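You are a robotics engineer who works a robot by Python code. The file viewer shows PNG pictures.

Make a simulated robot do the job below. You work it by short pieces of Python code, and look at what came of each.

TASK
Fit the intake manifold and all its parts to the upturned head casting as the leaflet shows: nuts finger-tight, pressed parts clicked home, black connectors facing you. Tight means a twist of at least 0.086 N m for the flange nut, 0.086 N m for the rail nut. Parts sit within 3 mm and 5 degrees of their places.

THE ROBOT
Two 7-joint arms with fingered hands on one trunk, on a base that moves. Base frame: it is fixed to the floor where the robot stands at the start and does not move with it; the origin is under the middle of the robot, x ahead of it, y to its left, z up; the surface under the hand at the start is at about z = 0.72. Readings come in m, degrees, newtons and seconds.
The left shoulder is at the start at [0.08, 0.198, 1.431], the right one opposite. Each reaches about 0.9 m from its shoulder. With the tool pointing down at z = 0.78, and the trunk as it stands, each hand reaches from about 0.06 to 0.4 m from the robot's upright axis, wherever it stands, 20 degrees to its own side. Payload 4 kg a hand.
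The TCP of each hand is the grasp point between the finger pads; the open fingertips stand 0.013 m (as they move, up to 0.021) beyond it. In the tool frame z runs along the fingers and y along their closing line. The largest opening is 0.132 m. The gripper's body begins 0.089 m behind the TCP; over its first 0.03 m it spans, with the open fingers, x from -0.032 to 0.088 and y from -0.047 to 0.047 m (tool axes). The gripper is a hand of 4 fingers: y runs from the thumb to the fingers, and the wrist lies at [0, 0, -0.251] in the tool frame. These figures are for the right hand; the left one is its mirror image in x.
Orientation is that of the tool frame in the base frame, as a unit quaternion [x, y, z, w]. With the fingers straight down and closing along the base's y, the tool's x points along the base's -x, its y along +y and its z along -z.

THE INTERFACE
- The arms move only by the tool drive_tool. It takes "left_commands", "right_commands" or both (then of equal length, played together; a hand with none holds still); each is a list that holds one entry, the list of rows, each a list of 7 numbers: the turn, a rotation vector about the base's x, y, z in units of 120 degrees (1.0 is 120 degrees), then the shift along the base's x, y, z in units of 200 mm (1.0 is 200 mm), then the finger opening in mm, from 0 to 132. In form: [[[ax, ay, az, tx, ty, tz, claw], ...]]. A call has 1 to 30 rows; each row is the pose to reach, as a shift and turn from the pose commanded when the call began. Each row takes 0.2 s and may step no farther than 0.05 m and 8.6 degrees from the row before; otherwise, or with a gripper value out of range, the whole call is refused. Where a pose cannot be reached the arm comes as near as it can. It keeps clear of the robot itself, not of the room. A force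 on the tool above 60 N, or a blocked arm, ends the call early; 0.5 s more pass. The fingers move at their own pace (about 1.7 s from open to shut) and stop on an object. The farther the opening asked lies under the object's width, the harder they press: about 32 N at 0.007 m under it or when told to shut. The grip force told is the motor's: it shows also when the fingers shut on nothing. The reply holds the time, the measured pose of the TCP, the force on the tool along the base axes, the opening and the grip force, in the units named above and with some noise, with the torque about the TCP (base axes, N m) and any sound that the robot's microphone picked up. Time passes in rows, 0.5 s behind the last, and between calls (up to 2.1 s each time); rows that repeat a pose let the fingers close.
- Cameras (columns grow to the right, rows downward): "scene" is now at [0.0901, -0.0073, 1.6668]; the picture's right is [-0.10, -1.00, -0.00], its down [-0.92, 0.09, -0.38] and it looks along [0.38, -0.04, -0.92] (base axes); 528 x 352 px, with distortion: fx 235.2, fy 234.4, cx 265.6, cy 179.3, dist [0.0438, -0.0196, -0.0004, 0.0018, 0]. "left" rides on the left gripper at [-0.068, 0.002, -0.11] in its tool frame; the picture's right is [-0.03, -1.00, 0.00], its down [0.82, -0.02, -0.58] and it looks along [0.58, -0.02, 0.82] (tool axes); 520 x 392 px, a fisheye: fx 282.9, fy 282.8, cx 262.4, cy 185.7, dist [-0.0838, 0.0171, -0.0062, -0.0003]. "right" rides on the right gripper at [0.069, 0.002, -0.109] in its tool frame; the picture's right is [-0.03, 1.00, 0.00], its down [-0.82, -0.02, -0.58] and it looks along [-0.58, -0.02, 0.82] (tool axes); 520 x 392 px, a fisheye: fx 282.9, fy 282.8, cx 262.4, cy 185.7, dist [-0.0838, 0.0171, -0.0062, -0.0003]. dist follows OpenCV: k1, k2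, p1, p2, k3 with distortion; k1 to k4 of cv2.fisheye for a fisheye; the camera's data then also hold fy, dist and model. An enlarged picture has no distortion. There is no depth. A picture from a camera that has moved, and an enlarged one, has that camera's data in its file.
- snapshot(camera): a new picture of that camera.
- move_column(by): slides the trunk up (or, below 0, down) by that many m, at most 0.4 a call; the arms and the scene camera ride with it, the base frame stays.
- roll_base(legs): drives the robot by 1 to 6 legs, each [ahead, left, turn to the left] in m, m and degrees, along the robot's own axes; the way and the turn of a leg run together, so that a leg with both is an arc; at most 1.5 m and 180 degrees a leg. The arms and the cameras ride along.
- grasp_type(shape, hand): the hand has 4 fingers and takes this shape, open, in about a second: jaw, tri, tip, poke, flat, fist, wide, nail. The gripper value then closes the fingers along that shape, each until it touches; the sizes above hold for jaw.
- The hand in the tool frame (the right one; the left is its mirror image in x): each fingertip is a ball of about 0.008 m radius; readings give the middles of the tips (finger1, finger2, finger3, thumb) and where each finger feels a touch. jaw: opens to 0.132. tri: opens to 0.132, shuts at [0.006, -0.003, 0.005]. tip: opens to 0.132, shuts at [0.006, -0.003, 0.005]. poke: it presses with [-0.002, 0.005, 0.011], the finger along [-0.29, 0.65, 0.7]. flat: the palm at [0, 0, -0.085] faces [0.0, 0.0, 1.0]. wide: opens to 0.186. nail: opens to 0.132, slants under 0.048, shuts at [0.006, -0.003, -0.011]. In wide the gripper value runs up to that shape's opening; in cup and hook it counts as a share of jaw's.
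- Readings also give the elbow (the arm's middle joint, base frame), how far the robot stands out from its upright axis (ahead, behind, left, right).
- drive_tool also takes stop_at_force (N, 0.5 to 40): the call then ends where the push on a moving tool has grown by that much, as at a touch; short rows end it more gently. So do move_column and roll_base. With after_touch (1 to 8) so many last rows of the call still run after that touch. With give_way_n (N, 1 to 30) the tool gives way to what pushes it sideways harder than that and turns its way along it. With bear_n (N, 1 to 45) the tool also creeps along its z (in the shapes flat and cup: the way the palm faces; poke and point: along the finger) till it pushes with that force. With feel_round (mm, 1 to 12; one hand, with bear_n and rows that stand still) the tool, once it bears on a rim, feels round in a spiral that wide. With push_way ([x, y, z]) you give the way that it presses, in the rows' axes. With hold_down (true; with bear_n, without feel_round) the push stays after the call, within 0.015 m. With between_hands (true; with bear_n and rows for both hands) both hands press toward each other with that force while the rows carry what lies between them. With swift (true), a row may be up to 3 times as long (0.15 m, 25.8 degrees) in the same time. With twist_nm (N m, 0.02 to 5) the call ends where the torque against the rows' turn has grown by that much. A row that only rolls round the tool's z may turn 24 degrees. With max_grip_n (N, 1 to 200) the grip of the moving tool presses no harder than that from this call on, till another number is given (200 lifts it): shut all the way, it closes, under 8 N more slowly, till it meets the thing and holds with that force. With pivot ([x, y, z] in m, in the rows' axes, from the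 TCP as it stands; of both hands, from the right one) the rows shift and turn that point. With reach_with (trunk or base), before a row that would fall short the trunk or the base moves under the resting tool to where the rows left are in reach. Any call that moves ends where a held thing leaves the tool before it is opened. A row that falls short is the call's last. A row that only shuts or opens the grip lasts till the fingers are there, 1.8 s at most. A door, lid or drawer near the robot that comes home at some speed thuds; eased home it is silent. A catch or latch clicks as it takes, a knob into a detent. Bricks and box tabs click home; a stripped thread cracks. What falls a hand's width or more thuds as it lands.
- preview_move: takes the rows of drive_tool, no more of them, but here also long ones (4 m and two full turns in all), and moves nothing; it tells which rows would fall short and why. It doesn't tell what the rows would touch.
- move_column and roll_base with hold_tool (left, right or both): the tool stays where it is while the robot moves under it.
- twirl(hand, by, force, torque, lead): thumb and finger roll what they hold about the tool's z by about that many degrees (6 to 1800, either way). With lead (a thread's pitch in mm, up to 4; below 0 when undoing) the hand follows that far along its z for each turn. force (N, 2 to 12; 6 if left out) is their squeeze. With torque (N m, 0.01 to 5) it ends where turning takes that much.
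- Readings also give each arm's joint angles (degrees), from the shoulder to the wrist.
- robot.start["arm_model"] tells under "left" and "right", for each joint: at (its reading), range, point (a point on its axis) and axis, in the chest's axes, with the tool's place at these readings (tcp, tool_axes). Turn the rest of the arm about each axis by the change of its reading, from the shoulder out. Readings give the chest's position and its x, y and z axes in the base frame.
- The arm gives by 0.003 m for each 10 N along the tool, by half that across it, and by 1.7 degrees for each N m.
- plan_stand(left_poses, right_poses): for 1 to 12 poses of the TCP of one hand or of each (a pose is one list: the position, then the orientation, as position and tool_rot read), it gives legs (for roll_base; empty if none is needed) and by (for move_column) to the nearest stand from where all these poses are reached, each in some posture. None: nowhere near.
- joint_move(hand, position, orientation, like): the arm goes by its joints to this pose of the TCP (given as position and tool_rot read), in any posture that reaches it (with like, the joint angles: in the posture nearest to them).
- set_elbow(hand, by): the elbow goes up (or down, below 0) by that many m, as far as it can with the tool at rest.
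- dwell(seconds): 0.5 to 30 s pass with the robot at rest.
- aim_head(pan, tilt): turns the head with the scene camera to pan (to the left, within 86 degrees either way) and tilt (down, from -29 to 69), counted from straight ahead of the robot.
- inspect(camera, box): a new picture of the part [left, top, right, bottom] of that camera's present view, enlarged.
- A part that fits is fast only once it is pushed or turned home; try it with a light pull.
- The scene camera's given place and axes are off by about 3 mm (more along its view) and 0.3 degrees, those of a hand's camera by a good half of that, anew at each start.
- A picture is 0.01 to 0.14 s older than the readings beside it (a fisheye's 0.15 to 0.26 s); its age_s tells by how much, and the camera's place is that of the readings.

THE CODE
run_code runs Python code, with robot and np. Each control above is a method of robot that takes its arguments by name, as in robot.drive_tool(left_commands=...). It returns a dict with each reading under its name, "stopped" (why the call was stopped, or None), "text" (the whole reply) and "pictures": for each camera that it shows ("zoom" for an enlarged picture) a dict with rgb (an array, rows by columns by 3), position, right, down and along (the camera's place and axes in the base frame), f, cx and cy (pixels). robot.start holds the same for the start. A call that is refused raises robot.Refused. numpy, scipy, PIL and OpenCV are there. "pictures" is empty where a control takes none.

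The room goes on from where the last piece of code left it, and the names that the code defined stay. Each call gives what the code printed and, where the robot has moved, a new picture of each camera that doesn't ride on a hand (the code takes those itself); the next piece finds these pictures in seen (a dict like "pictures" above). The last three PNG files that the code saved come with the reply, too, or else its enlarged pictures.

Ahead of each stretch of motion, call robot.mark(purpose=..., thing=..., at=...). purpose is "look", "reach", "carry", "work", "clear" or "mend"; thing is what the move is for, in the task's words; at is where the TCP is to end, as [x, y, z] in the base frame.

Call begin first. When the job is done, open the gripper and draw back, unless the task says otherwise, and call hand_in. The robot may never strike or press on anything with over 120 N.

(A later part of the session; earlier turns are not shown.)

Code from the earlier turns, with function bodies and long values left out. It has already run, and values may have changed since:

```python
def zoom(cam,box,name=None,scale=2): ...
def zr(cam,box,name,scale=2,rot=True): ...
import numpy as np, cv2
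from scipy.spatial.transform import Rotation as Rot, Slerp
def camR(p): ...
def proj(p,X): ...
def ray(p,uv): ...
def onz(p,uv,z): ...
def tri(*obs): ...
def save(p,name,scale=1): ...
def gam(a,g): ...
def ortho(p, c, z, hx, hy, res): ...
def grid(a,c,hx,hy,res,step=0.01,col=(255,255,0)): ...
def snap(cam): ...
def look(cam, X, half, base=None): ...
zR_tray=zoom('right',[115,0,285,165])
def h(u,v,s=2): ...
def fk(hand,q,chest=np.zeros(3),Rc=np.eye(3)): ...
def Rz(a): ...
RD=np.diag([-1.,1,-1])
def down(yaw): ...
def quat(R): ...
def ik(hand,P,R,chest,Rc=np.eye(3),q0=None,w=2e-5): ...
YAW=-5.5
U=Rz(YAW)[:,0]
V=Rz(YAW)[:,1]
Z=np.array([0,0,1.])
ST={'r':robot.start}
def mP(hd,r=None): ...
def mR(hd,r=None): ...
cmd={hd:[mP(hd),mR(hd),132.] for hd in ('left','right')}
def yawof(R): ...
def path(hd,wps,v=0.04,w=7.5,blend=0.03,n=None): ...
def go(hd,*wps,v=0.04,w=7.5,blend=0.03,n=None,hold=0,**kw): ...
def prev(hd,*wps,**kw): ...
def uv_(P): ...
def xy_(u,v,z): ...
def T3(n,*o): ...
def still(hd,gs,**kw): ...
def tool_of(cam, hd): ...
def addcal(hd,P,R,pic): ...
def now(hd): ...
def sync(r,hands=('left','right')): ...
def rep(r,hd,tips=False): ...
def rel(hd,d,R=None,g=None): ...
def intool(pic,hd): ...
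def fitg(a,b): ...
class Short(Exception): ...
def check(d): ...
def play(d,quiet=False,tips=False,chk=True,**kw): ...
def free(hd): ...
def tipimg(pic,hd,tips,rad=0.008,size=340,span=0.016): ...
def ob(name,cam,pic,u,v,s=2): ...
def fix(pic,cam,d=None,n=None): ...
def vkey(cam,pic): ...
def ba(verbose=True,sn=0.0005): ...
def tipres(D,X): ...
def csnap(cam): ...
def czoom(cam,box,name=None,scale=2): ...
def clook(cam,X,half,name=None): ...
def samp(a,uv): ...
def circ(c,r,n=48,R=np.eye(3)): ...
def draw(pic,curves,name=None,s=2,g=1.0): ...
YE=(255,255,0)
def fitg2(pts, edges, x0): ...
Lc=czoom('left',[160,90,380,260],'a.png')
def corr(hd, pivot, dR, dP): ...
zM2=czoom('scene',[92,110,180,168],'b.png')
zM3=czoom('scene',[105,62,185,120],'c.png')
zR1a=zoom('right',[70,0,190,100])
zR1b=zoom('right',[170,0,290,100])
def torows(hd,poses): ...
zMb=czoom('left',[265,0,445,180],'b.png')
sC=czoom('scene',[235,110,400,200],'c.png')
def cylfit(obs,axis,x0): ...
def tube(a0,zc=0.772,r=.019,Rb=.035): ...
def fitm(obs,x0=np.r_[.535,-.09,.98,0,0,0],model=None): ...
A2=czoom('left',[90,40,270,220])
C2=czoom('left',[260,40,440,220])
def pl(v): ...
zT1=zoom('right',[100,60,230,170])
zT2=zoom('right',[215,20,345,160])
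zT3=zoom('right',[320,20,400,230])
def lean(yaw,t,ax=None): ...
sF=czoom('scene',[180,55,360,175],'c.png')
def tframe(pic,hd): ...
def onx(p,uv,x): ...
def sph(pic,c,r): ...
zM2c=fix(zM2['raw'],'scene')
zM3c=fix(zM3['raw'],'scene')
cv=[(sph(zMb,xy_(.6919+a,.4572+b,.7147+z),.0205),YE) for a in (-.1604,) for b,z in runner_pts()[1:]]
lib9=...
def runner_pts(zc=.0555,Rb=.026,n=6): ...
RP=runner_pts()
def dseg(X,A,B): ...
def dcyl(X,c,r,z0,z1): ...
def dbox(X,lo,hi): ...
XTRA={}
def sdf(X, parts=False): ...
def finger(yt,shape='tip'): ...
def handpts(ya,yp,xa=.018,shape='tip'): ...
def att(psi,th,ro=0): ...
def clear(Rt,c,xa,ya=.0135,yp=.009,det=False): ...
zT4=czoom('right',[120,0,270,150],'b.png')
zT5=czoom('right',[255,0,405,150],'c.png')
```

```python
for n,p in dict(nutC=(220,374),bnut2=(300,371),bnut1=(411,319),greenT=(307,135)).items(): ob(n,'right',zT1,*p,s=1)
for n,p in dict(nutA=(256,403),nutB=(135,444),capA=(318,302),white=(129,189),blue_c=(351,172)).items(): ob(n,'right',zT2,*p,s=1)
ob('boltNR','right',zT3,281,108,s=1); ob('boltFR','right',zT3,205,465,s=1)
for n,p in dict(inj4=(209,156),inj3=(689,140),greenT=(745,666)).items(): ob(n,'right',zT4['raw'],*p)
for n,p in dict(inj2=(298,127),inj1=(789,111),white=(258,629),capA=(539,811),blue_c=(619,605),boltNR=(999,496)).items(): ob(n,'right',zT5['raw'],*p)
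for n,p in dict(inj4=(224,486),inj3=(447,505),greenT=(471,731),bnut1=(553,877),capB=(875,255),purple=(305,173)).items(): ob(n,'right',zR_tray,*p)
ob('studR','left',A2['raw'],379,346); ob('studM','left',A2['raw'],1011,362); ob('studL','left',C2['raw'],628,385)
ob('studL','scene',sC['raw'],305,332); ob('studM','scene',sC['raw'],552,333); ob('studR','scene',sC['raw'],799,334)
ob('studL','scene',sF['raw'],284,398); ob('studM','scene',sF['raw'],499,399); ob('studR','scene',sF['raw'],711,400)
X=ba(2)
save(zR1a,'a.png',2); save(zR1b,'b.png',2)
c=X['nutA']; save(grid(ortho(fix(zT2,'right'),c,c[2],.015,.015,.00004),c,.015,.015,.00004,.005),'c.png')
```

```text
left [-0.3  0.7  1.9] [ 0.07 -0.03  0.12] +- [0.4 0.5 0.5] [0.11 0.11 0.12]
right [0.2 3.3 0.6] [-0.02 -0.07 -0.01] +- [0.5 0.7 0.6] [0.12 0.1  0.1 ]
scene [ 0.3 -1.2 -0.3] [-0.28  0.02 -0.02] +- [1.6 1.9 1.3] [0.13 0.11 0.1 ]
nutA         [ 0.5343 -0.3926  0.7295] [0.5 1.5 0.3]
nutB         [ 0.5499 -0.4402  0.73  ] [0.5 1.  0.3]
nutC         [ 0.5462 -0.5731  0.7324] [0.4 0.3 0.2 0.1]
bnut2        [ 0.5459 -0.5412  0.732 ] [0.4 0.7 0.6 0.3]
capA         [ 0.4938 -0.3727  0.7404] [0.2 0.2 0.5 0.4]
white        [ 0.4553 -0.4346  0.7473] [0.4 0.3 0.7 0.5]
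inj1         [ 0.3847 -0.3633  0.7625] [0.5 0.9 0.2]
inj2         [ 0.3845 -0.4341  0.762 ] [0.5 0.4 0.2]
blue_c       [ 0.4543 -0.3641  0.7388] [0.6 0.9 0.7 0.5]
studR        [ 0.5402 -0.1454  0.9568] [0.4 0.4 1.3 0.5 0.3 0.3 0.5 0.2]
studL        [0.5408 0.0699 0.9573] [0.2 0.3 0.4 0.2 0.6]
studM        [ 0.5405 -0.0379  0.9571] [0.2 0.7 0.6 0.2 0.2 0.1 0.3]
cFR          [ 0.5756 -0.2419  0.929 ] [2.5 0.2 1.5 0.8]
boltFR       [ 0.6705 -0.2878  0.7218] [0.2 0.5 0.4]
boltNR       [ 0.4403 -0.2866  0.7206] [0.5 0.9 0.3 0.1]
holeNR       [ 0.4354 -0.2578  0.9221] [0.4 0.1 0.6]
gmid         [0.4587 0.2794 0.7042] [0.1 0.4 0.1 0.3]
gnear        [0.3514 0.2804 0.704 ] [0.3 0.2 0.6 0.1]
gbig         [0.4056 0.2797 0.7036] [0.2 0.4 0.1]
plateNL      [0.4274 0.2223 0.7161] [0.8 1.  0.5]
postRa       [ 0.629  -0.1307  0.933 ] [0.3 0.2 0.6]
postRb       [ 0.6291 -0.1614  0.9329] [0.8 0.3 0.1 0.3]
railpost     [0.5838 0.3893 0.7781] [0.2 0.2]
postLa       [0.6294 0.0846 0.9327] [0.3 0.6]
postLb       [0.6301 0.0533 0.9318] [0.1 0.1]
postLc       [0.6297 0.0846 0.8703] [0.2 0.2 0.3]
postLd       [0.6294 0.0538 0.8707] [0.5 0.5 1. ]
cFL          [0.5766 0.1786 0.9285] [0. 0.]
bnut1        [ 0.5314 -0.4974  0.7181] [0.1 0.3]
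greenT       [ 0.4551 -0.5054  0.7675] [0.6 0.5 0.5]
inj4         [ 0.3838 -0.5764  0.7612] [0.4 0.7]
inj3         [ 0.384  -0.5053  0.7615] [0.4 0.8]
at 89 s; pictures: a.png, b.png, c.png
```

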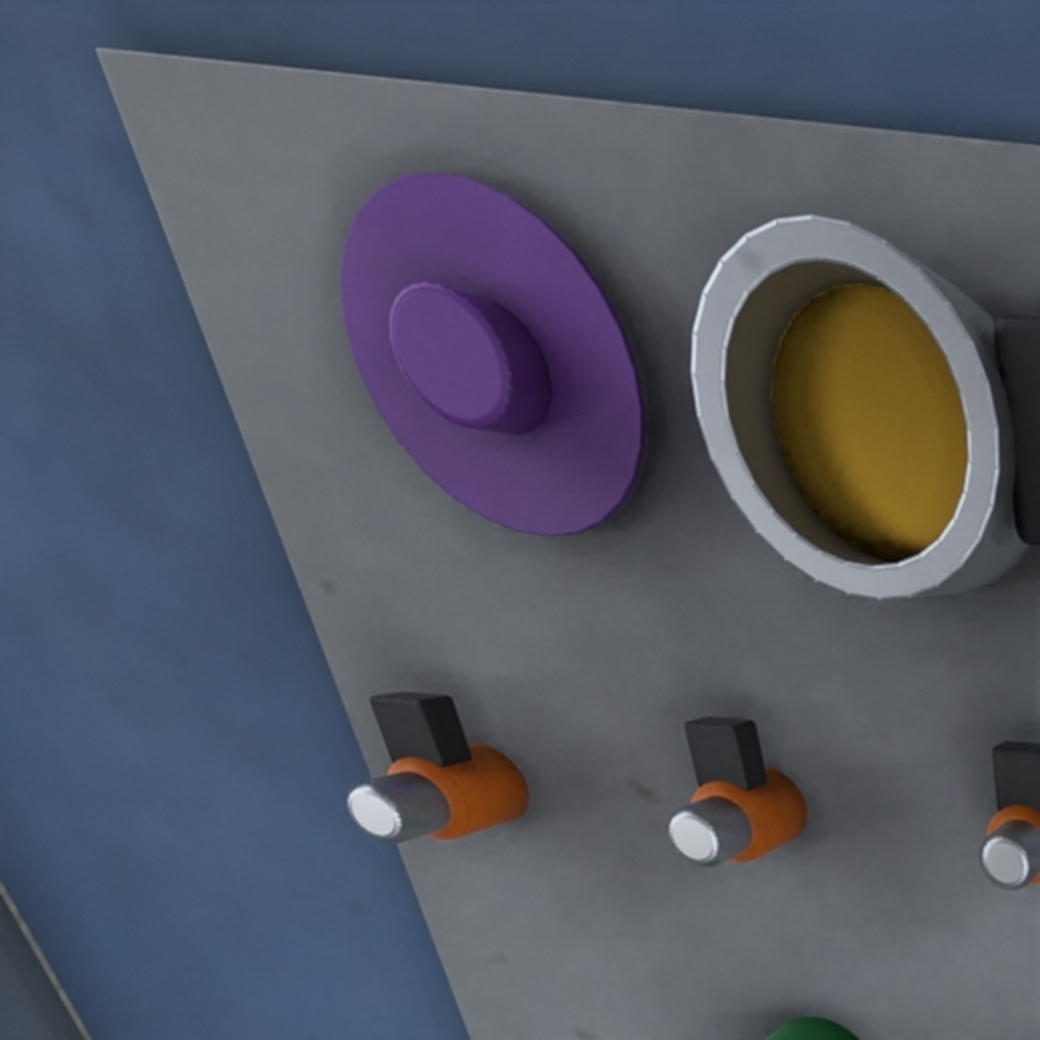

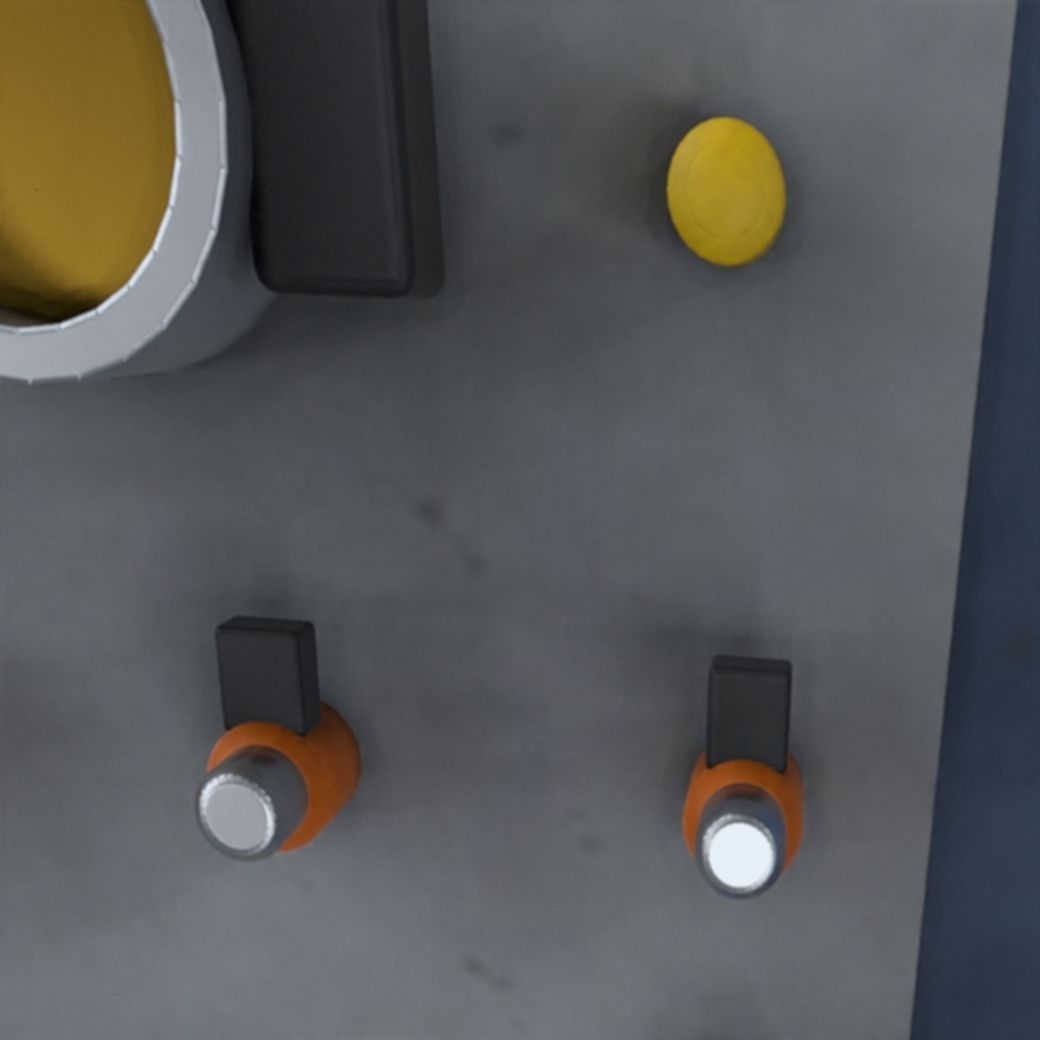

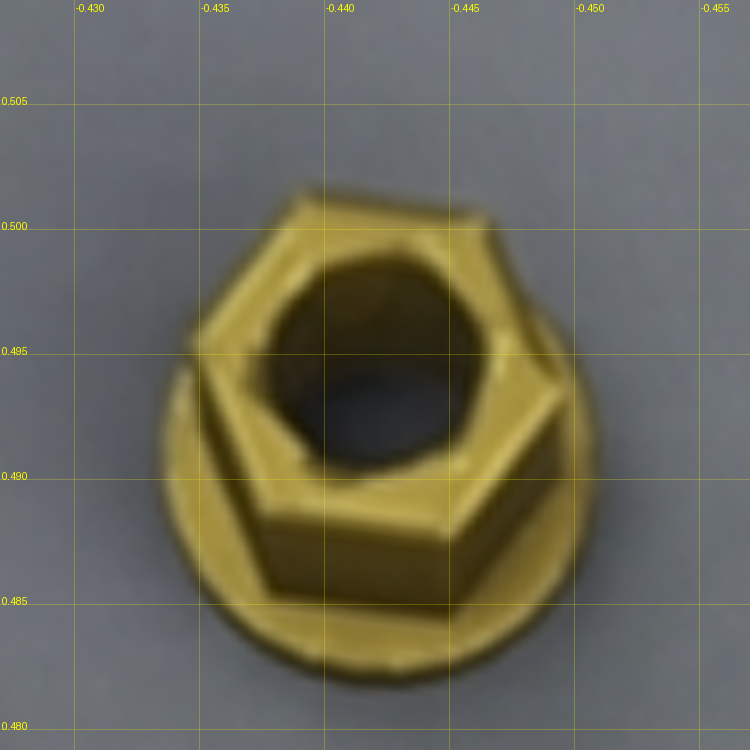

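```python
def clear2(Rt,c,off=0.0,ya=.0138,yp=.009,shape='tip',det=False,xa=.018):
    H=handpts(ya,yp,xa,shape); tz=.005 if shape=='tip' else -.011
    X=(H[:,:3]-[xa-off*np.sign(xa),0,tz])@Rt.T+c
    o=sdf(X,True); d={k:(v-H[:,3]) for k,v in o.items()}
    if det: return {k:[(int(i),round(v[i]*1000,1)) for i in np.argsort(v)[:4] if v[i]<.002] for k,v in d.items() if v.min()<.002}
    return min(v.min() for k,v in d.items() if k!='flange')
# index: 0-11 active +y, 12-23 active -y, 24-35 passive +y, 36-47 passive -y (4 per link from the tip)
for z0 in (.0215,.015,.009):
  for off in (0,.003):
    best=[]
    for psi in (-8,-4,0,4,8):
      for th in range(-44,-14,2):
        for ro in (-15,-10,-5,0,5,10,15):
            best.append((clear2(att(psi,th,ro),np.array([0,0,z0]),off),psi,th,ro))
    b=max(best); print('F2',z0,off,np.round(b[0]*1000,1),b[1:],clear2(att(*b[1:]),np.array([0,0,z0]),off,det=True))
    b=max(x for x in best if x[3]==0); print('   ro0',np.round(b[0]*1000,1),b[1:],clear2(att(*b[1:]),np.array([0,0,z0]),off,det=True))
for z0 in (.026,.0215,.015,.009):
    print('F1',z0,[(th,round(1000*clear2(att(90,th),np.array([.1072,0,z0])),1)) for th in range(-70,-35,5)], clear2(att(90,-55),np.array([.1072,0,z0]),det=True))
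```

```text
F2 0.0215 0 -2.5 (-8, -40, 15) {'runner': [(9, np.float64(-2.5)), (24, np.float64(-2.0)), (8, np.float64(-0.5)), (25, np.float64(0.0))]}
   ro0 -4.7 (-8, -38, 0) {'runner': [(9, np.float64(-4.7)), (24, np.float64(-4.3)), (10, np.float64(-3.6)), (25, np.float64(-2.4))]}
F2 0.0215 0.003 -1.7 (-8, -36, 15) {'runner': [(24, np.float64(-1.7)), (9, np.float64(-1.3)), (8, np.float64(-0.1)), (25, np.float64(0.1))]}
   ro0 -3.1 (0, -28, 0) {'runner': [(24, np.float64(-3.1)), (36, np.float64(-2.2)), (9, np.float64(-1.9)), (8, np.float64(-1.6))]}
F2 0.015 0 -4.2 (-8, -36, 15) {'runner': [(24, np.float64(-4.2)), (9, np.float64(-2.9)), (25, np.float64(-2.4)), (10, np.float64(-1.5))]}
   ro0 -4.7 (0, -30, 0) {'runner': [(9, np.float64(-4.7)), (24, np.float64(-4.6)), (36, np.float64(-4.3)), (10, np.float64(-2.6))]}
F2 0.015 0.003 -3.0 (4, -28, 15) {'runner': [(24, np.float64(-3.0)), (36, np.float64(-2.7)), (8, np.float64(-2.4)), (9, np.float64(-1.6))]}
   ro0 -3.4 (0, -26, 0) {'runner': [(9, np.float64(-3.4)), (24, np.float64(-3.0)), (36, np.float64(-3.0)), (8, np.float64(-1.1))]}
F2 0.009 0 -5.0 (4, -30, 15) {'runner': [(24, np.float64(-5.0)), (9, np.float64(-4.6)), (36, np.float64(-4.3)), (8, np.float64(-3.0))], 'flange': [(12, np.float64(-2.6)), (13, np.float64(-0.0))]}
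   ro0 -5.0 (0, -28, 0) {'runner': [(24, np.float64(-5.0)), (36, np.float64(-5.0)), (9, np.float64(-4.8)), (10, np.float64(-4.7))], 'flange': [(0, np.float64(1.0)), (12, np.float64(1.0))]}
F2 0.009 0.003 -3.3 (4, -26, 15) {'runner': [(9, np.float64(-3.3)), (24, np.float64(-3.3)), (36, np.float64(-3.2)), (8, np.float64(-2.6))], 'flange': [(12, np.float64(-3.8)), (13, np.float64(-1.1)), (14, np.float64(1.6))]}
   ro0 -3.6 (0, -24, 0) {'runner': [(9, np.float64(-3.6)), (24, np.float64(-3.5)), (36, np.float64(-3.5)), (10, np.float64(-2.7))], 'flange': [(0, np.float64(-0.2)), (12, np.float64(-0.2))]}
F1 0.026 [(-70, np.float64(-0.0)), (-65, np.float64(-0.2)), (-60, np.float64(-0.6)), (-55, np.float64(-0.9)), (-50, np.float64(-1.4)), (-45, np.float64(-1.8)), (-40, np.float64(-2.3))] {'runner': [(16, np.float64(-0.9)), (4, np.float64(-0.5)), (17, np.float64(0.7)), (15, np.float64(0.9))]}
F1 0.0215 [(-70, np.float64(-0.1)), (-65, np.float64(-0.5)), (-60, np.float64(-0.9)), (-55, np.float64(-1.2)), (-50, np.float64(-1.7)), (-45, np.float64(-2.2)), (-40, np.float64(-3.2))] {'runner': [(16, np.float64(-1.2)), (4, np.float64(-0.8)), (17, np.float64(0.2)), (41, np.float64(0.5))]}
F1 0.015 [(-70, np.float64(-3.2)), (-65, np.float64(-1.1)), (-60, np.float64(-1.1)), (-55, np.float64(-2.4)), (-50, np.float64(-3.5)), (-45, np.float64(-4.6)), (-40, np.float64(-6.2))] {'runner': [(41, np.float64(-2.4)), (29, np.float64(-1.9)), (16, np.float64(-1.3)), (42, np.float64(-1.3))]}
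F1 0.009 [(-70, np.float64(-8.5)), (-65, np.float64(-5.8)), (-60, np.float64(-3.0)), (-55, np.float64(-4.2)), (-50, np.float64(-5.8)), (-45, np.float64(-7.3)), (-40, np.float64(-8.5))] {'runner': [(41, np.float64(-4.2)), (42, np.float64(-4.0)), (29, np.float64(-3.7)), (30, np.float64(-3.6))], 'seat': [(18, np.float64(-1.0)), (6, np.float64(-0.7)), (19, np.float64(0.4)), (7, np.float64(0.4))], 'flange': [(0, np.float64(1.0)), (12, np.float64(1.0))]}
at 89 s; pictures: none, as the robot has not moved
```

```python
ql=tframe(Lc,'left') if False else None
def pose(head,tilt,spin,roll=0):
    # fingers point along bench heading `head`, leaning `tilt` from straight down; spin 0: camera toward the robot, 180: camera on top
    return Rz(YAW+head)@Rot.from_euler('x',roll,degrees=True).as_matrix()@Rot.from_euler('y',-tilt,degrees=True).as_matrix()@down(spin)
NEAR=np.array([.018,0,.005]); FAR=np.array([-.018,0,.005])
def tcp(G,R,g): return np.asarray(G)-R@g
MO=xy_(.5403,-.0375,.9443); RM=Rz(YAW-90-0.15)
def M(a,b,z): return MO+RM@np.array([a,b,z])
qR=np.array(ST['r']['right_joint angles'])
for base in ([-.10,-.05],[-.14,-.06]):
  c=np.array([base[0],base[1],1.307])
  for nm,q0 in (('j7-',qR+[0,0,0,0,0,0,-150]),('j7+',qR+[0,0,0,0,0,0,150]),('flip',np.array([30,-10,60,60,-120,-100,0]))):
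    print(base,nm); q=q0.copy()
    for n,G,R in [('A',X['nutA'],pose(-32,58,180)),('B',X['nutB'],pose(0,58,180)),('C',X['nutC'],pose(-30,58,180)),('R',M(.107,0,.02),pose(0,58,180)),('L',M(-.107,0,.02),pose(0,58,180)),('orbL',M(-.107+.053,0,.02),pose(0,20,180,12)),('orbR',M(.107-.053,0,.02),pose(0,20,180,-12))]:
        q,e=ik('right',tcp(G,R,FAR),R,c,q0=q); print('   ',n,round(e*1000),np.round(q),np.round(fk('right',q,c)[2][3],2))
```

```text
[-0.1, -0.05] j7-
    A 0 [ 11.   0.  10.  67. 124.  36. -42.] [ 0.04 -0.26  0.98]
    B 0 [ 35.  -3.  56.   7.  86. -29.   3.] [ 0.1  -0.33  1.07]
    C 0 [37. 10. 45.  3. 87. -1.  3.] [ 0.13 -0.36  1.08]
    R 0 [-12. -35.  77.  64.  -3. -59. 128.] [ 0.02 -0.24  1.07]
    L 0 [-38.  -3.  61.  45. -22. -72. 160.] [ 0.1  -0.15  1.08]
    orbL 0 [ -19.   14.   67.   26.   33. -101.  148.] [ 0.18 -0.18  1.15]
    orbR 0 [ -18.   13.   68.   25.   18. -113.  146.] [ 0.18 -0.18  1.15]
[-0.1, -0.05] j7+
    A 271 [ 40.  24. -12.  94. 163. 115. 171.] [ 0.09 -0.34  1.  ]
    B 192 [ 37.  31. -12.  83. 163. 109. 171.] [ 0.12 -0.35  1.02]
    C 246 [ 49.  36. -12.  78. 163. 105. 171.] [ 0.11 -0.4   1.03]
    R 169 [ -3.  34. -12. 125. 104. 163. 171.] [ 0.17 -0.24  1.03]
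    L 228 [-27.  44. -12. 113.  91. 163. 171.] [ 0.19 -0.14  1.06]
    orbL 189 [-13.  51. -12.  89. 111. 163. 171.] [ 0.24 -0.19  1.09]
    orbR 128 [-14.  44. -12. 100.  88. 163. 171.] [ 0.21 -0.19  1.06]
[-0.1, -0.05] flip
    A 0 [  11.  -13.   67.    3.  -78.  -26. -165.] [ 0.1  -0.27  1.08]
    B 0 [  35.   -2.   34.   38. -130.   34. -171.] [ 0.07 -0.31  1.02]
    C 0 [  37.   10.   45.    4. -116.    1. -155.] [ 0.13 -0.36  1.07]
    R 61 [   1.  -48.   94.   45. -163.   31. -117.] [-0.   -0.25  1.1 ]
    L 109 [ -21.  -20.   94.    6. -163.   15. -101.] [ 0.09 -0.21  1.14]
    orbL 96 [  -8.   -6.   93.    3. -163.   65. -107.] [ 0.13 -0.23  1.17]
    orbR 158 [   2.  -10.   94.    3. -163.   61. -127.] [ 0.12 -0.25  1.16]
[-0.14, -0.06] j7-
    A 0 [  9.   7.  13.  55. 118.  36. -35.] [ 0.05 -0.27  1.  ]
    B 0 [ 31.   7.  47.   4.  89. -25.   0.] [ 0.09 -0.35  1.07]
    C 0 [33. 21. 31.  6. 89.  3.  1.] [ 0.12 -0.37  1.08]
    R 0 [-12. -25.  76.  52.  -5. -57. 128.] [ 0.02 -0.24  1.08]
    L 0 [-36.   8.  56.  35. -23. -68. 160.] [ 0.09 -0.14  1.1 ]
    orbL 0 [-19.  28.  57.  17.  31. -94. 144.] [ 0.17 -0.18  1.18]
    orbR 0 [ -18.   27.   59.   16.   15. -106.  143.] [ 0.17 -0.18  1.18]
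[-0.14, -0.06] j7+
    A 285 [ 36.  28. -12.  89. 163. 112. 171.] [ 0.07 -0.35  1.01]
    B 205 [ 34.  35. -12.  78. 163. 106. 171.] [ 0.1  -0.36  1.03]
    C 260 [ 45.  38. -12.  75. 163. 103. 171.] [ 0.09 -0.41  1.04]
    R 182 [ -4.  40. -12. 117. 104. 163. 171.] [ 0.15 -0.24  1.05]
    L 243 [-26.  48. -12. 106.  93. 163. 171.] [ 0.17 -0.15  1.08]
    orbL 200 [-13.  56. -12.  82. 111. 163. 171.] [ 0.21 -0.19  1.12]
    orbR 141 [-14.  50. -12.  92.  90. 163. 171.] [ 0.19 -0.19  1.09]
[-0.14, -0.06] flip
    A 0 [   9.   -1.   56.    3.  -75.  -28. -165.] [ 0.09 -0.28  1.07]
    B 0 [  31.    7.   32.   29. -125.   28. -171.] [ 0.07 -0.33  1.03]
    C 0 [  33.   21.   31.    4. -109.   -3. -158.] [ 0.12 -0.37  1.08]
    R 62 [  -0.  -35.   94.   30. -163.   28. -116.] [ 0.   -0.26  1.11]
    L 106 [ -20.  -12.   90.    3. -163.   17. -102.] [ 0.07 -0.21  1.14]
    orbL 96 [  -8.   11.   75.    3. -163.   66. -107.] [ 0.14 -0.23  1.17]
    orbR 156 [   0.  -10.   94.    3. -163.   56. -124.] [ 0.08 -0.26  1.16]
at 89 s; pictures: none, as the robot has not moved
```

```python
q=tframe(Lc,'left'); print('jaw DIP2',onx(q,h(40,647),.008),'DIP3',onx(q,h(938,660),.008),'DIPt',onx(q,h(978,346),-.028))
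def trace(hd,poses,chest,q0,show=4):
    q=np.array(q0,float); out=[]
    for i,(P,R,g) in enumerate(poses):
        q,e=ik(hd,P,R,chest,q0=q,w=2e-4); out.append((q.copy(),e))
        if i%show==0 or i==len(poses)-1: print('  ',i,round(e*1000),np.round(q),np.round(fk(hd,q,chest)[2][3],2))
    return q
base=np.array([-.12,-.05]); c=np.r_[base,1.307]; dbase=np.r_[base-[0.0267,-0.0416],0]
keep=[x if not isinstance(x,np.ndarray) else x.copy() for x in cmd['right']]
cmd['right'][0]=cmd['right'][0]+dbase
RA=pose(-32,55,180); RS=pose(0,55,180)
for mid in (90,-90):
    print('via',mid)
    w=[(xy_(.42,-.44,.87),pose(-16,28,mid)),(tcp(X['nutA']+Z*.04,RA,FAR),RA),(tcp(X['nutA'],RA,FAR),RA),(tcp(X['nutA']+Z*.12,RA,FAR),RA),(tcp(xy_(.50,-.36,1.04),RS,FAR),pose(-15,55,180)),(tcp(M(.107,-.02,.09),RS,FAR),RS),(tcp(M(.107,0,.02),RS,FAR),RS),(tcp(M(-.107,0,.02),RS,FAR),RS)]
    trace('right',path('right',w),c,qR)
cmd['right']=keep
```

```text
jaw DIP2 [ 0.008   0.0438 -0.0167] DIP3 [ 0.008  -0.0463 -0.0163] DIPt [-0.028  -0.0392 -0.0207]
via 90
   0 0 [ 40. -11.  62.  61. 124. 142.  -3.] [ 0.05 -0.32  1.06]
   4 0 [ 34. -16.  58.  70. 135. 124. -14.] [ 0.03 -0.3   1.04]
   8 0 [ 32. -19.  54.  76. 147. 106. -29.] [ 0.02 -0.28  1.03]
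   12 0 [ 26. -19.  49.  76. 151.  90. -43.] [ 0.01 -0.27  1.02]
   16 0 [ 17. -15.  42.  70. 144.  71. -49.] [ 0.02 -0.27  1.01]
   20 0 [ 12.  -8.  33.  62. 135.  50. -54.] [ 0.04 -0.26  1.  ]
   24 0 [ 11.  -8.  34.  62. 134.  48. -60.] [ 0.04 -0.26  1.01]
   28 0 [ 13. -22.  55.  80. 146.  70. -93.] [ 0.01 -0.26  1.03]
   32 0 [   7.  -26.   66.   86.  148.   85. -107.] [ 0.02 -0.25  1.05]
   36 0 [-11. -21.  62.  81. 142.  82. -99.] [ 0.04 -0.23  1.05]
   40 0 [-23.  -9.  52.  69. 133.  75. -81.] [ 0.06 -0.2   1.04]
   44 0 [-36.   8.  45.  55. 122.  78. -68.] [ 0.1  -0.14  1.07]
via -90
   0 0 [ 41. -10.  61.  61. 124. 144.   2.] [ 0.05 -0.33  1.06]
   4 0 [ 42.  -7.  49.  72. 136. 139.  36.] [ 0.05 -0.32  1.04]
   8 0 [ 40.  -7.  40.  83. 147. 127.  75.] [ 0.03 -0.31  1.02]
   12 0 [ 35.  -8.  33.  91. 152. 112. 116.] [ 0.02 -0.29  1.  ]
   16 0 [ 31.  -8.  26.  94. 157.  96. 155.] [ 0.01 -0.28  0.99]
   20 52 [ 32.  14. -12. 109. 163.  96. 171.] [ 0.03 -0.29  0.98]
   24 153 [ 35.  22. -12. 102. 163. 107. 171.] [ 0.06 -0.32  0.99]
   28 256 [ 39.  27. -12.  94. 163. 117. 171.] [ 0.08 -0.34  1.01]
   32 249 [ 40.  29. -12. 101. 163. 124. 171.] [ 0.08 -0.35  1.01]
   36 146 [ 21.  35. -12. 126. 105. 163. 171.] [ 0.14 -0.31  1.03]
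   40 128 [  6.  35. -12. 132. 101. 163. 171.] [ 0.15 -0.27  1.03]
   44 157 [ -4.  37. -12. 123. 102. 163. 171.] [ 0.16 -0.23  1.04]
   48 203 [-18.  42. -12. 114.  95. 163. 171.] [ 0.17 -0.18  1.06]
   51 229 [-26.  46. -12. 108.  92. 163. 171.] [ 0.18 -0.14  1.07]
at 89 s; pictures: none, as the robot has not moved
```

```python
TZ=0.720
TRAY={'nutA':(.5343,-.3926,.009,.731),'nutB':(.5499,-.4402,.009,.731),'nutC':(.5462,-.5731,.009,.731),'bnut2':(.5459,-.5412,.009,.731),'bnut1':(.527,-.4955,.009,.731),
'capA':(.4938,-.3727,.007,.741),'white':(.4553,-.4346,.009,.748),'blue':(.452,-.3641,.018,.739),'green':(.4551,-.5054,.016,.768),'ring':(.503,-.573,.028,.726),
'inj1':(.382,-.3633,.014,.763),'inj2':(.382,-.4341,.014,.763),'inj3':(.382,-.5053,.014,.763),'inj4':(.382,-.5764,.014,.763),'capB':(.31,-.365,.007,.741),'thr':(.308,-.455,.04,.775),'purple':(.305,-.535,.03,.75)}
def trayclear(P,R,yt,skip=(),shape='tip'):
    H=handpts(yt,yt,.018,shape); W=H[:,:3]@R.T+P; W=np.c_[W@U,W@V,W[:,2]]; o={}
    for k,(u,v,r,z) in TRAY.items():
        if k not in skip: o[k]=(dcyl(W,(u,v),r,.7,z)-H[:,3]).min()
    o['casting']=(dbox(W,(.43,-.275,.7),(.60,.23,.935))-H[:,3]).min(); o['tray']=(W[:,2]-TZ-H[:,3]).min()
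    o['rail']=(dbox(W,(.34,-.245,.7),(.40,.15,.75))-H[:,3]).min()
    return {k:round(v*1000,1) for k,v in sorted(o.items(),key=lambda kv:kv[1])[:4]}
GA=xy_(.5343,-.3926,TZ+.0092)
for hd_ in (-32,28): R=pose(hd_,55,180); print(hd_,trayclear(tcp(GA,R,FAR),R,.020,('nutA',)))
for n,pic in (('nutB',zT2),('nutC',zT1)):
    c=X[n]; a=grid(ortho(fix(pic,'right'),c,c[2],.012,.012,.00005),c,.012,.012,.00005,.005); globals()['im'+n]=a
save(np.hstack([imnutB,imnutC]),'c.png')
```

```text
-32 {'tray': np.float64(1.2), 'casting': np.float64(4.9), 'white': np.float64(14.8), 'nutB': np.float64(22.4)}
28 {'capA': np.float64(-5.7), 'tray': np.float64(1.2), 'nutB': np.float64(2.7), 'blue': np.float64(10.3)}
at 89 s; pictures: c.png
```

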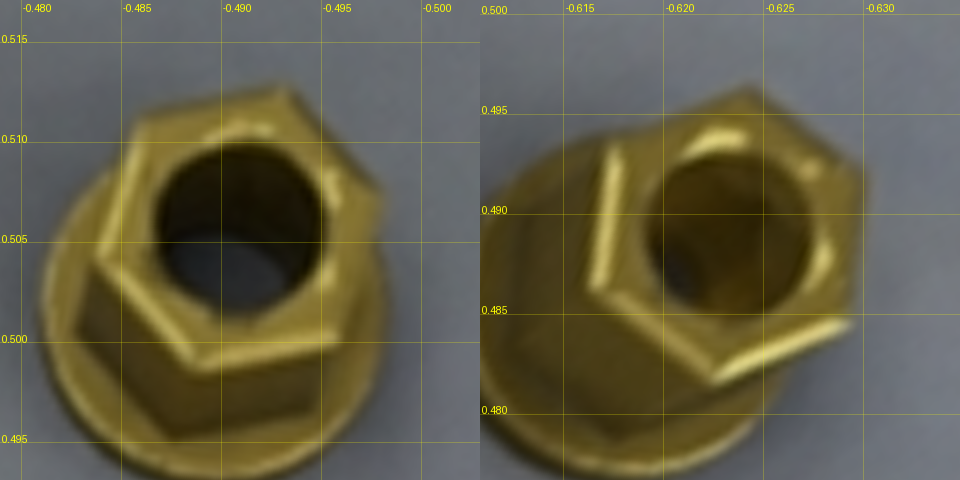

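```python
class Stop(Exception): pass
_play0=play
def play(d,quiet=False,tips=False,chk=True,**kw):
    r=_play0(d,quiet,tips,chk,**kw)
    if r['stopped'] and not (('as was asked' in r['stopped']) or kw.get('twist_nm') or kw.get('feel_round')):
        if quiet:
            for hd in d: rep(r,hd,tips)
        raise Stop(r['stopped'])
    return r
GB=xy_(.5499,-.4402,TZ+.0092); RB=pose(-11.7,55,180)
print(trayclear(tcp(GB,RB,FAR),RB,.020,('nutB',)))
robot.mark(purpose='reach',thing='flange nut',at=tcp(GB,RB,FAR).tolist())
r=robot.roll_base(legs=[[-0.147,-0.008,0]]); sync(r); print(r['robot x, y, heading'],r['stopped'])
cmd['left'][2]=130
pr=path('right',[(xy_(.44,-.46,.87),pose(-6,28,90),22),(tcp(GB+Z*.06-U*.01,RB,FAR),RB,24),(tcp(GB+Z*.028,RB,FAR),RB,24)],w=8)
pl=path('left',[([.40,.30,1.02],lean(175,15),130),([.37,.43,.95],lean(175,5),130)],n=14)
r=play({'right':pr,'left':pl},tips=True); print(r['right_joint angles'],r['right_elbow'])
R3=csnap('right'); save(gam(R3['rgb'],.8),'a.png',2)
zN=clook('right',X['nutB'],.03,'b.png')
```

```text
{'nutA': np.float64(0.9), 'tray': np.float64(1.2), 'bnut1': np.float64(9.1), 'capA': np.float64(17.7)}
[-0.1199, -0.0537, -0.1] None
Traceback (most recent call last):
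  File "code82", line 18, in <module>
    r=play({'right':pr,'left':pl},tips=True); print(r['right_joint angles'],r['right_elbow'])
  File "code82", line 5, in play
    r=_play0(d,quiet,tips,chk,**kw)
Short: right hand would fall short: row 20, 21, 22, 23, 24, 25 (row 20: joint 3, 5 at its end (1 is at the shoulder); short by 0.006 m and 4.0 degrees; another posture of the arm reaches the last pose; with reach_with the robot looks for a place from which the rows are in reach)
left fingertips at the last pose, as now bent (base frame): [[0.347, 0.357, 0.943], [0.382, 0.352, 0.946], [0.395, 0.499, 0.946], [0.359, 0.502, 0.943]]
right fingertips at the last pose, as now bent (base frame): [[0.521, -0.513, 0.787], [0.501, -0.507, 0.757], [0.512, -0.473, 0.757], [0.532, -0.479, 0.787]]
at 91 s; pictures: scene
```

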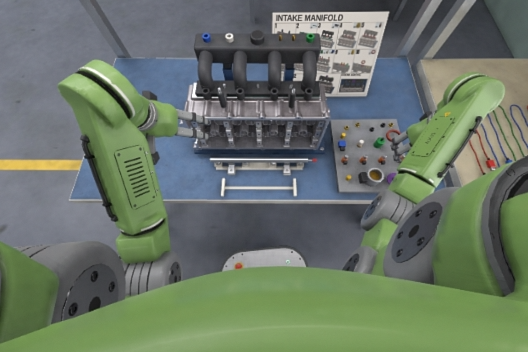

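```python
def prev(hd,*wps,**kw):
    try: check({hd:path(hd,wps,**kw)}); return 'ok'
    except Short as e: return str(e).split('\n')[0][:170]
for n,G in (('nutA',GA),('nutB',GB)):
    for hd_ in (-18,-22,-26,-30):
        R=pose(hd_,55,180)
        print(n,hd_,trayclear(tcp(G,R,FAR),R,.019,(n,)),prev('right',(xy_(.44,-.45,.87),pose(hd_/2-5,28,90),22),(tcp(G+Z*.06-U*.01,R,FAR),R,24),(tcp(G,R,FAR),R,24),w=8))
```

```text
nutA -18 {'tray': np.float64(1.2), 'white': np.float64(11.7), 'nutB': np.float64(19.5), 'capA': np.float64(21.6)} ok
nutA -22 {'tray': np.float64(1.2), 'white': np.float64(11.7), 'nutB': np.float64(20.6), 'capA': np.float64(24.5)} ok
nutA -26 {'tray': np.float64(1.2), 'white': np.float64(12.5), 'casting': np.float64(19.2), 'nutB': np.float64(21.8)} ok
nutA -30 {'tray': np.float64(1.2), 'casting': np.float64(10.2), 'white': np.float64(14.1), 'nutB': np.float64(22.6)} ok
nutB -18 {'tray': np.float64(1.2), 'nutA': np.float64(2.2), 'bnut1': np.float64(12.2), 'capA': np.float64(19.0)} right hand would fall short: row 22, 23, 24, 25 (row 22: joint 5 at its end (1 is at the shoulder); short by 0.005 m and 4.0 degrees; another posture of the arm reaches t
nutB -22 {'tray': np.float64(1.2), 'nutA': np.float64(3.4), 'bnut1': np.float64(14.0), 'capA': np.float64(20.5)} ok
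nutB -26 {'tray': np.float64(1.2), 'nutA': np.float64(4.8), 'bnut1': np.float64(16.0), 'white': np.float64(19.2)} ok
nutB -30 {'tray': np.float64(1.2), 'nutA': np.float64(5.9), 'white': np.float64(17.8), 'bnut1': np.float64(18.2)} ok
at 91 s; pictures: scene
```

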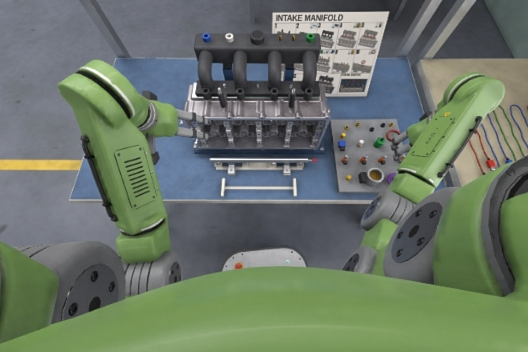

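```python
RA=pose(-27,55,180)
robot.mark(purpose='reach',thing='flange nut',at=tcp(GA,RA,FAR).tolist())
pr=path('right',[(xy_(.44,-.45,.87),pose(-18,28,90),22),(tcp(GA+Z*.06-U*.01-V*.005,RA,FAR),RA,24),(tcp(GA+Z*.026,RA,FAR),RA,24)],w=8)
pl=path('left',[([.40,.30,1.02],lean(175,15),130),([.37,.43,.95],lean(175,5),130)],n=14)
r=play({'right':pr,'left':pl},tips=True); print(r['right_joint angles'],r['right_elbow'])
R3=csnap('right'); save(gam(R3['rgb'],.8),'a.png',2)
zN=clook('right',X['nutA'],.03,'b.png')
czoom('scene',[300,100,420,200],'c.png');
```

```text
R t96.5 [ 0.5005 -0.4472  0.7725] uv [ 0.541  -0.3972] yaw 147.7 tilt [ 39.6 -25. ] F [-0.7, -0.2, -0.1] M [0.01, 0.02, 0.0] op 0.0235 gf 0.0
   tips [[0.0179, 0.0197, 0.0065], [-0.0177, 0.0203, 0.006], [-0.0179, -0.02, 0.0062], [0.0182, -0.0199, 0.005]]
   | stops so far: 1
L t96.5 [0.3694 0.4273 0.9498] uv [0.3268 0.4608] yaw 175.1 tilt [ 5.1 -0.5] F [0.4, 0.4, -0.6] M [0.02, -0.01, 0.01] op 0.131 gf 0.1
   tips [[-0.0186, 0.0731, 0.0046], [0.0173, 0.0746, 0.0056], [0.0176, -0.0733, 0.0053], [-0.0188, -0.0732, 0.0046]]
   | stops so far: 1
[12.9, -6.2, 29.0, 59.2, 140.0, 37.6, -62.0] [0.0342, -0.2675, 0.9958]
at 97 s; pictures: scene, a.png, b.png, c.png
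```

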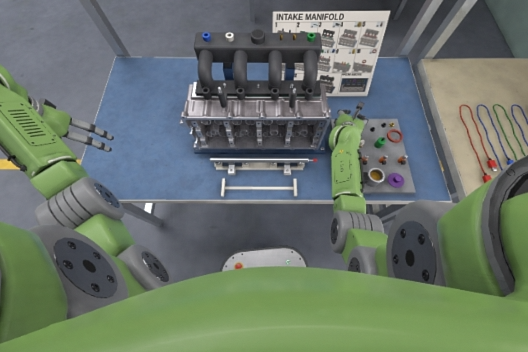

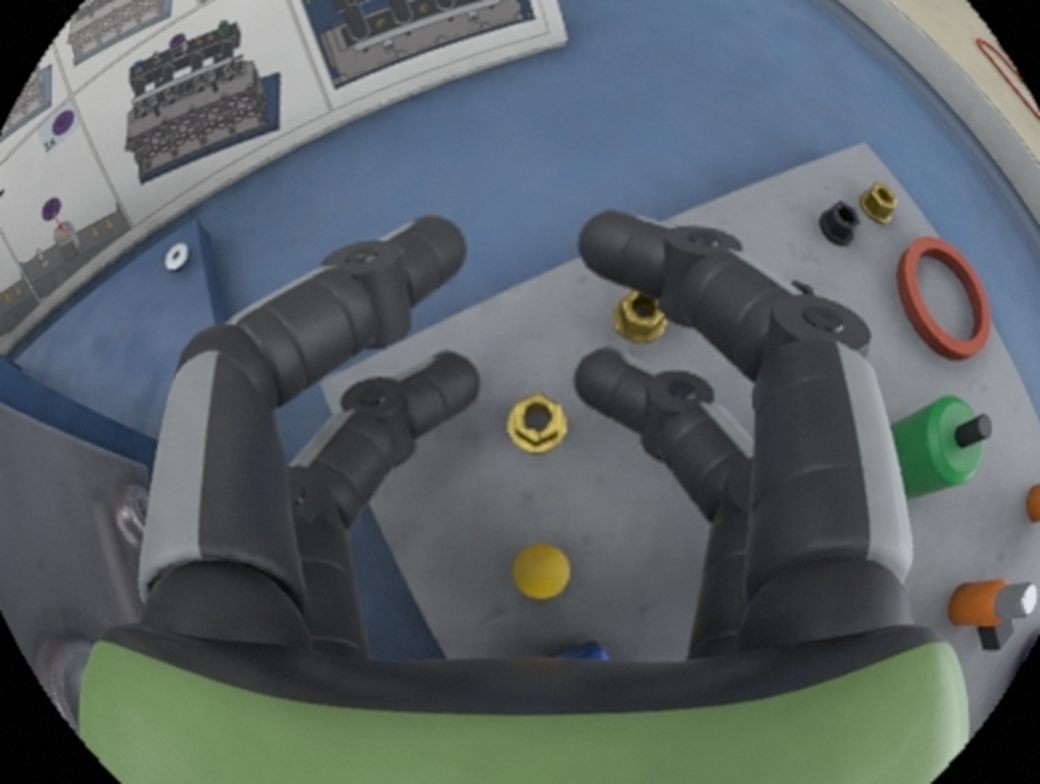

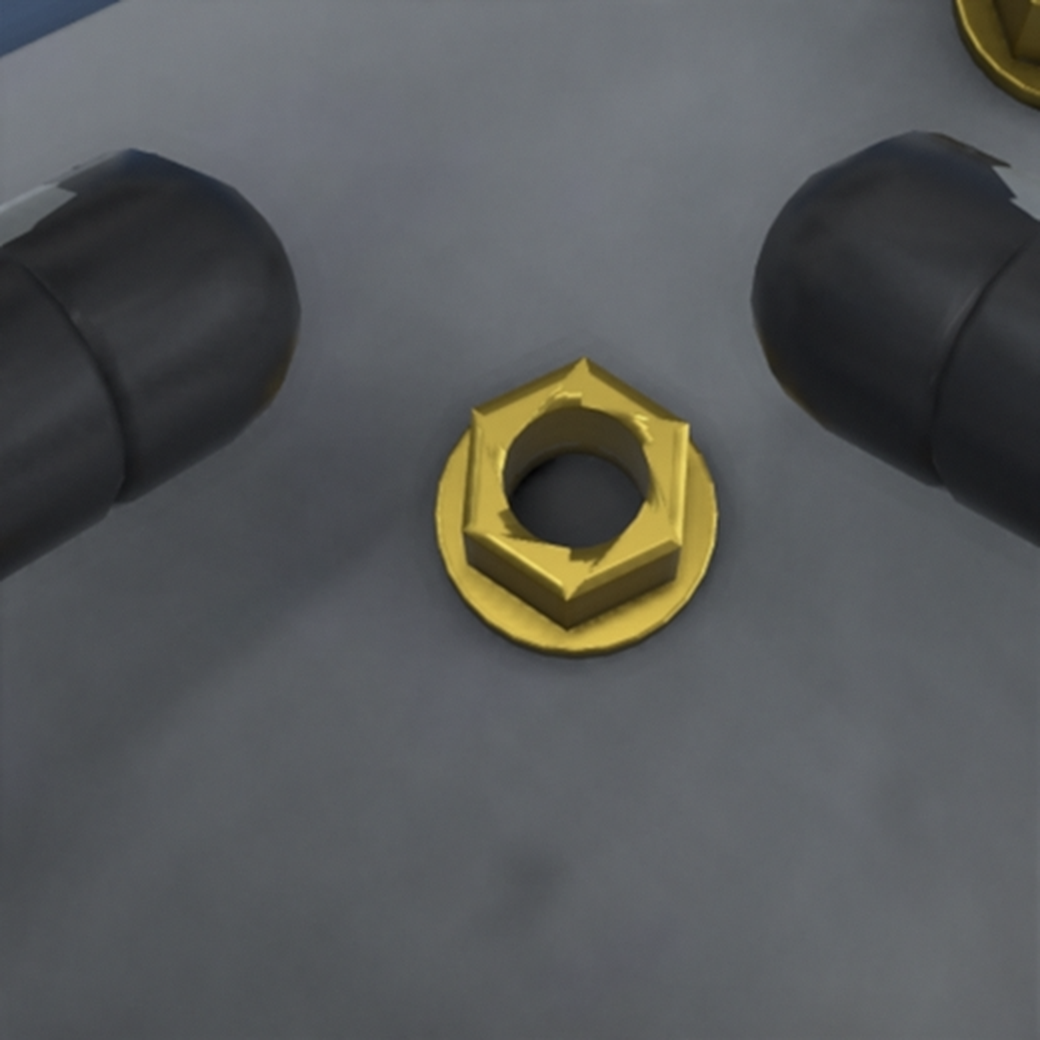

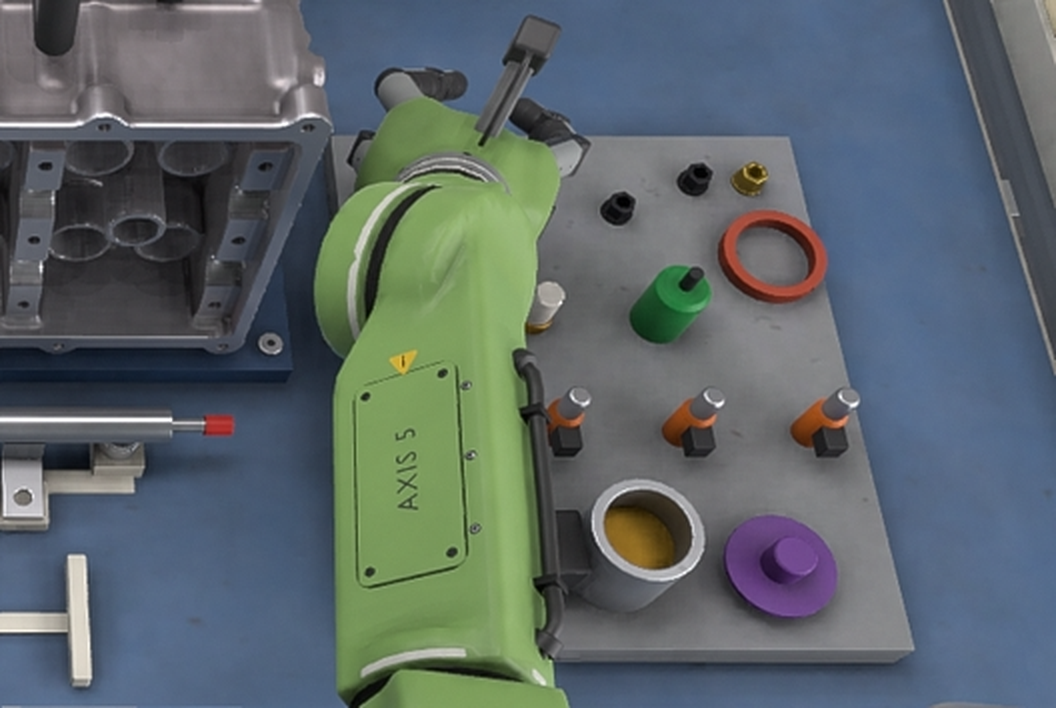

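```python
sG=czoom('scene',[345,112,420,195],'c.png')
zT6=czoom('right',[390,70,510,190],'a.png')
ob('nutA','right',zN['raw'],577,477)
R3r=snap('right'); ob('capA','right',R3r,541,571); ob('boltFR','right',R3r,176,257); ob('greenT','right',R3r,983,427)
X=ba(1); print({n:uv_(X[n]) for n in ('nutA','nutB','capA','greenT')})
zN=fix(zN['raw'],'right')
P,R=now('right'); print('grip now',uv_(P+R@FAR),'nut',uv_(onz(zN,h(577,477),.7305)),'flange',uv_(onz(zN,h(577,517),.722)))
pts=[onz(zN,h(*p),.7305) for p in ((584,358),(690,424),(683,543),(568,599),(463,531),(471,409))]; print([round(np.linalg.norm(pts[i]-pts[i+3])*1000,1) for i in range(3)], np.degrees(np.arctan2(*uv_(pts[0]-pts[3])[1::-1])))
```

```text
left [-0.3  0.6  1.9] [ 0.05 -0.06  0.17] +- [0.4 0.5 0.5] [0.11 0.1  0.12]
right [-0.2  2.7  0.5] [ 0.04 -0.12  0.02] +- [0.5 0.6 0.6] [0.11 0.09 0.09]
scene [-0.7 -1.5 -1.1] [-0.34  0.1   0.03] +- [1.6 1.9 1.2] [0.13 0.11 0.09]
{'nutA': array([ 0.5324, -0.3938,  0.731 ]), 'nutB': array([ 0.5486, -0.4411,  0.7301]), 'capA': array([ 0.4926, -0.3735,  0.7406]), 'greenT': array([ 0.4535, -0.5055,  0.7695])}
grip now [ 0.5354 -0.3943  0.7549] nut [ 0.5319 -0.3946  0.7305] flange [ 0.5316 -0.3945  0.722 ]
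[np.float64(14.9), np.float64(15.1), np.float64(15.2)] -31.740552937631673
at 97 s; pictures: c.png, a.png
```

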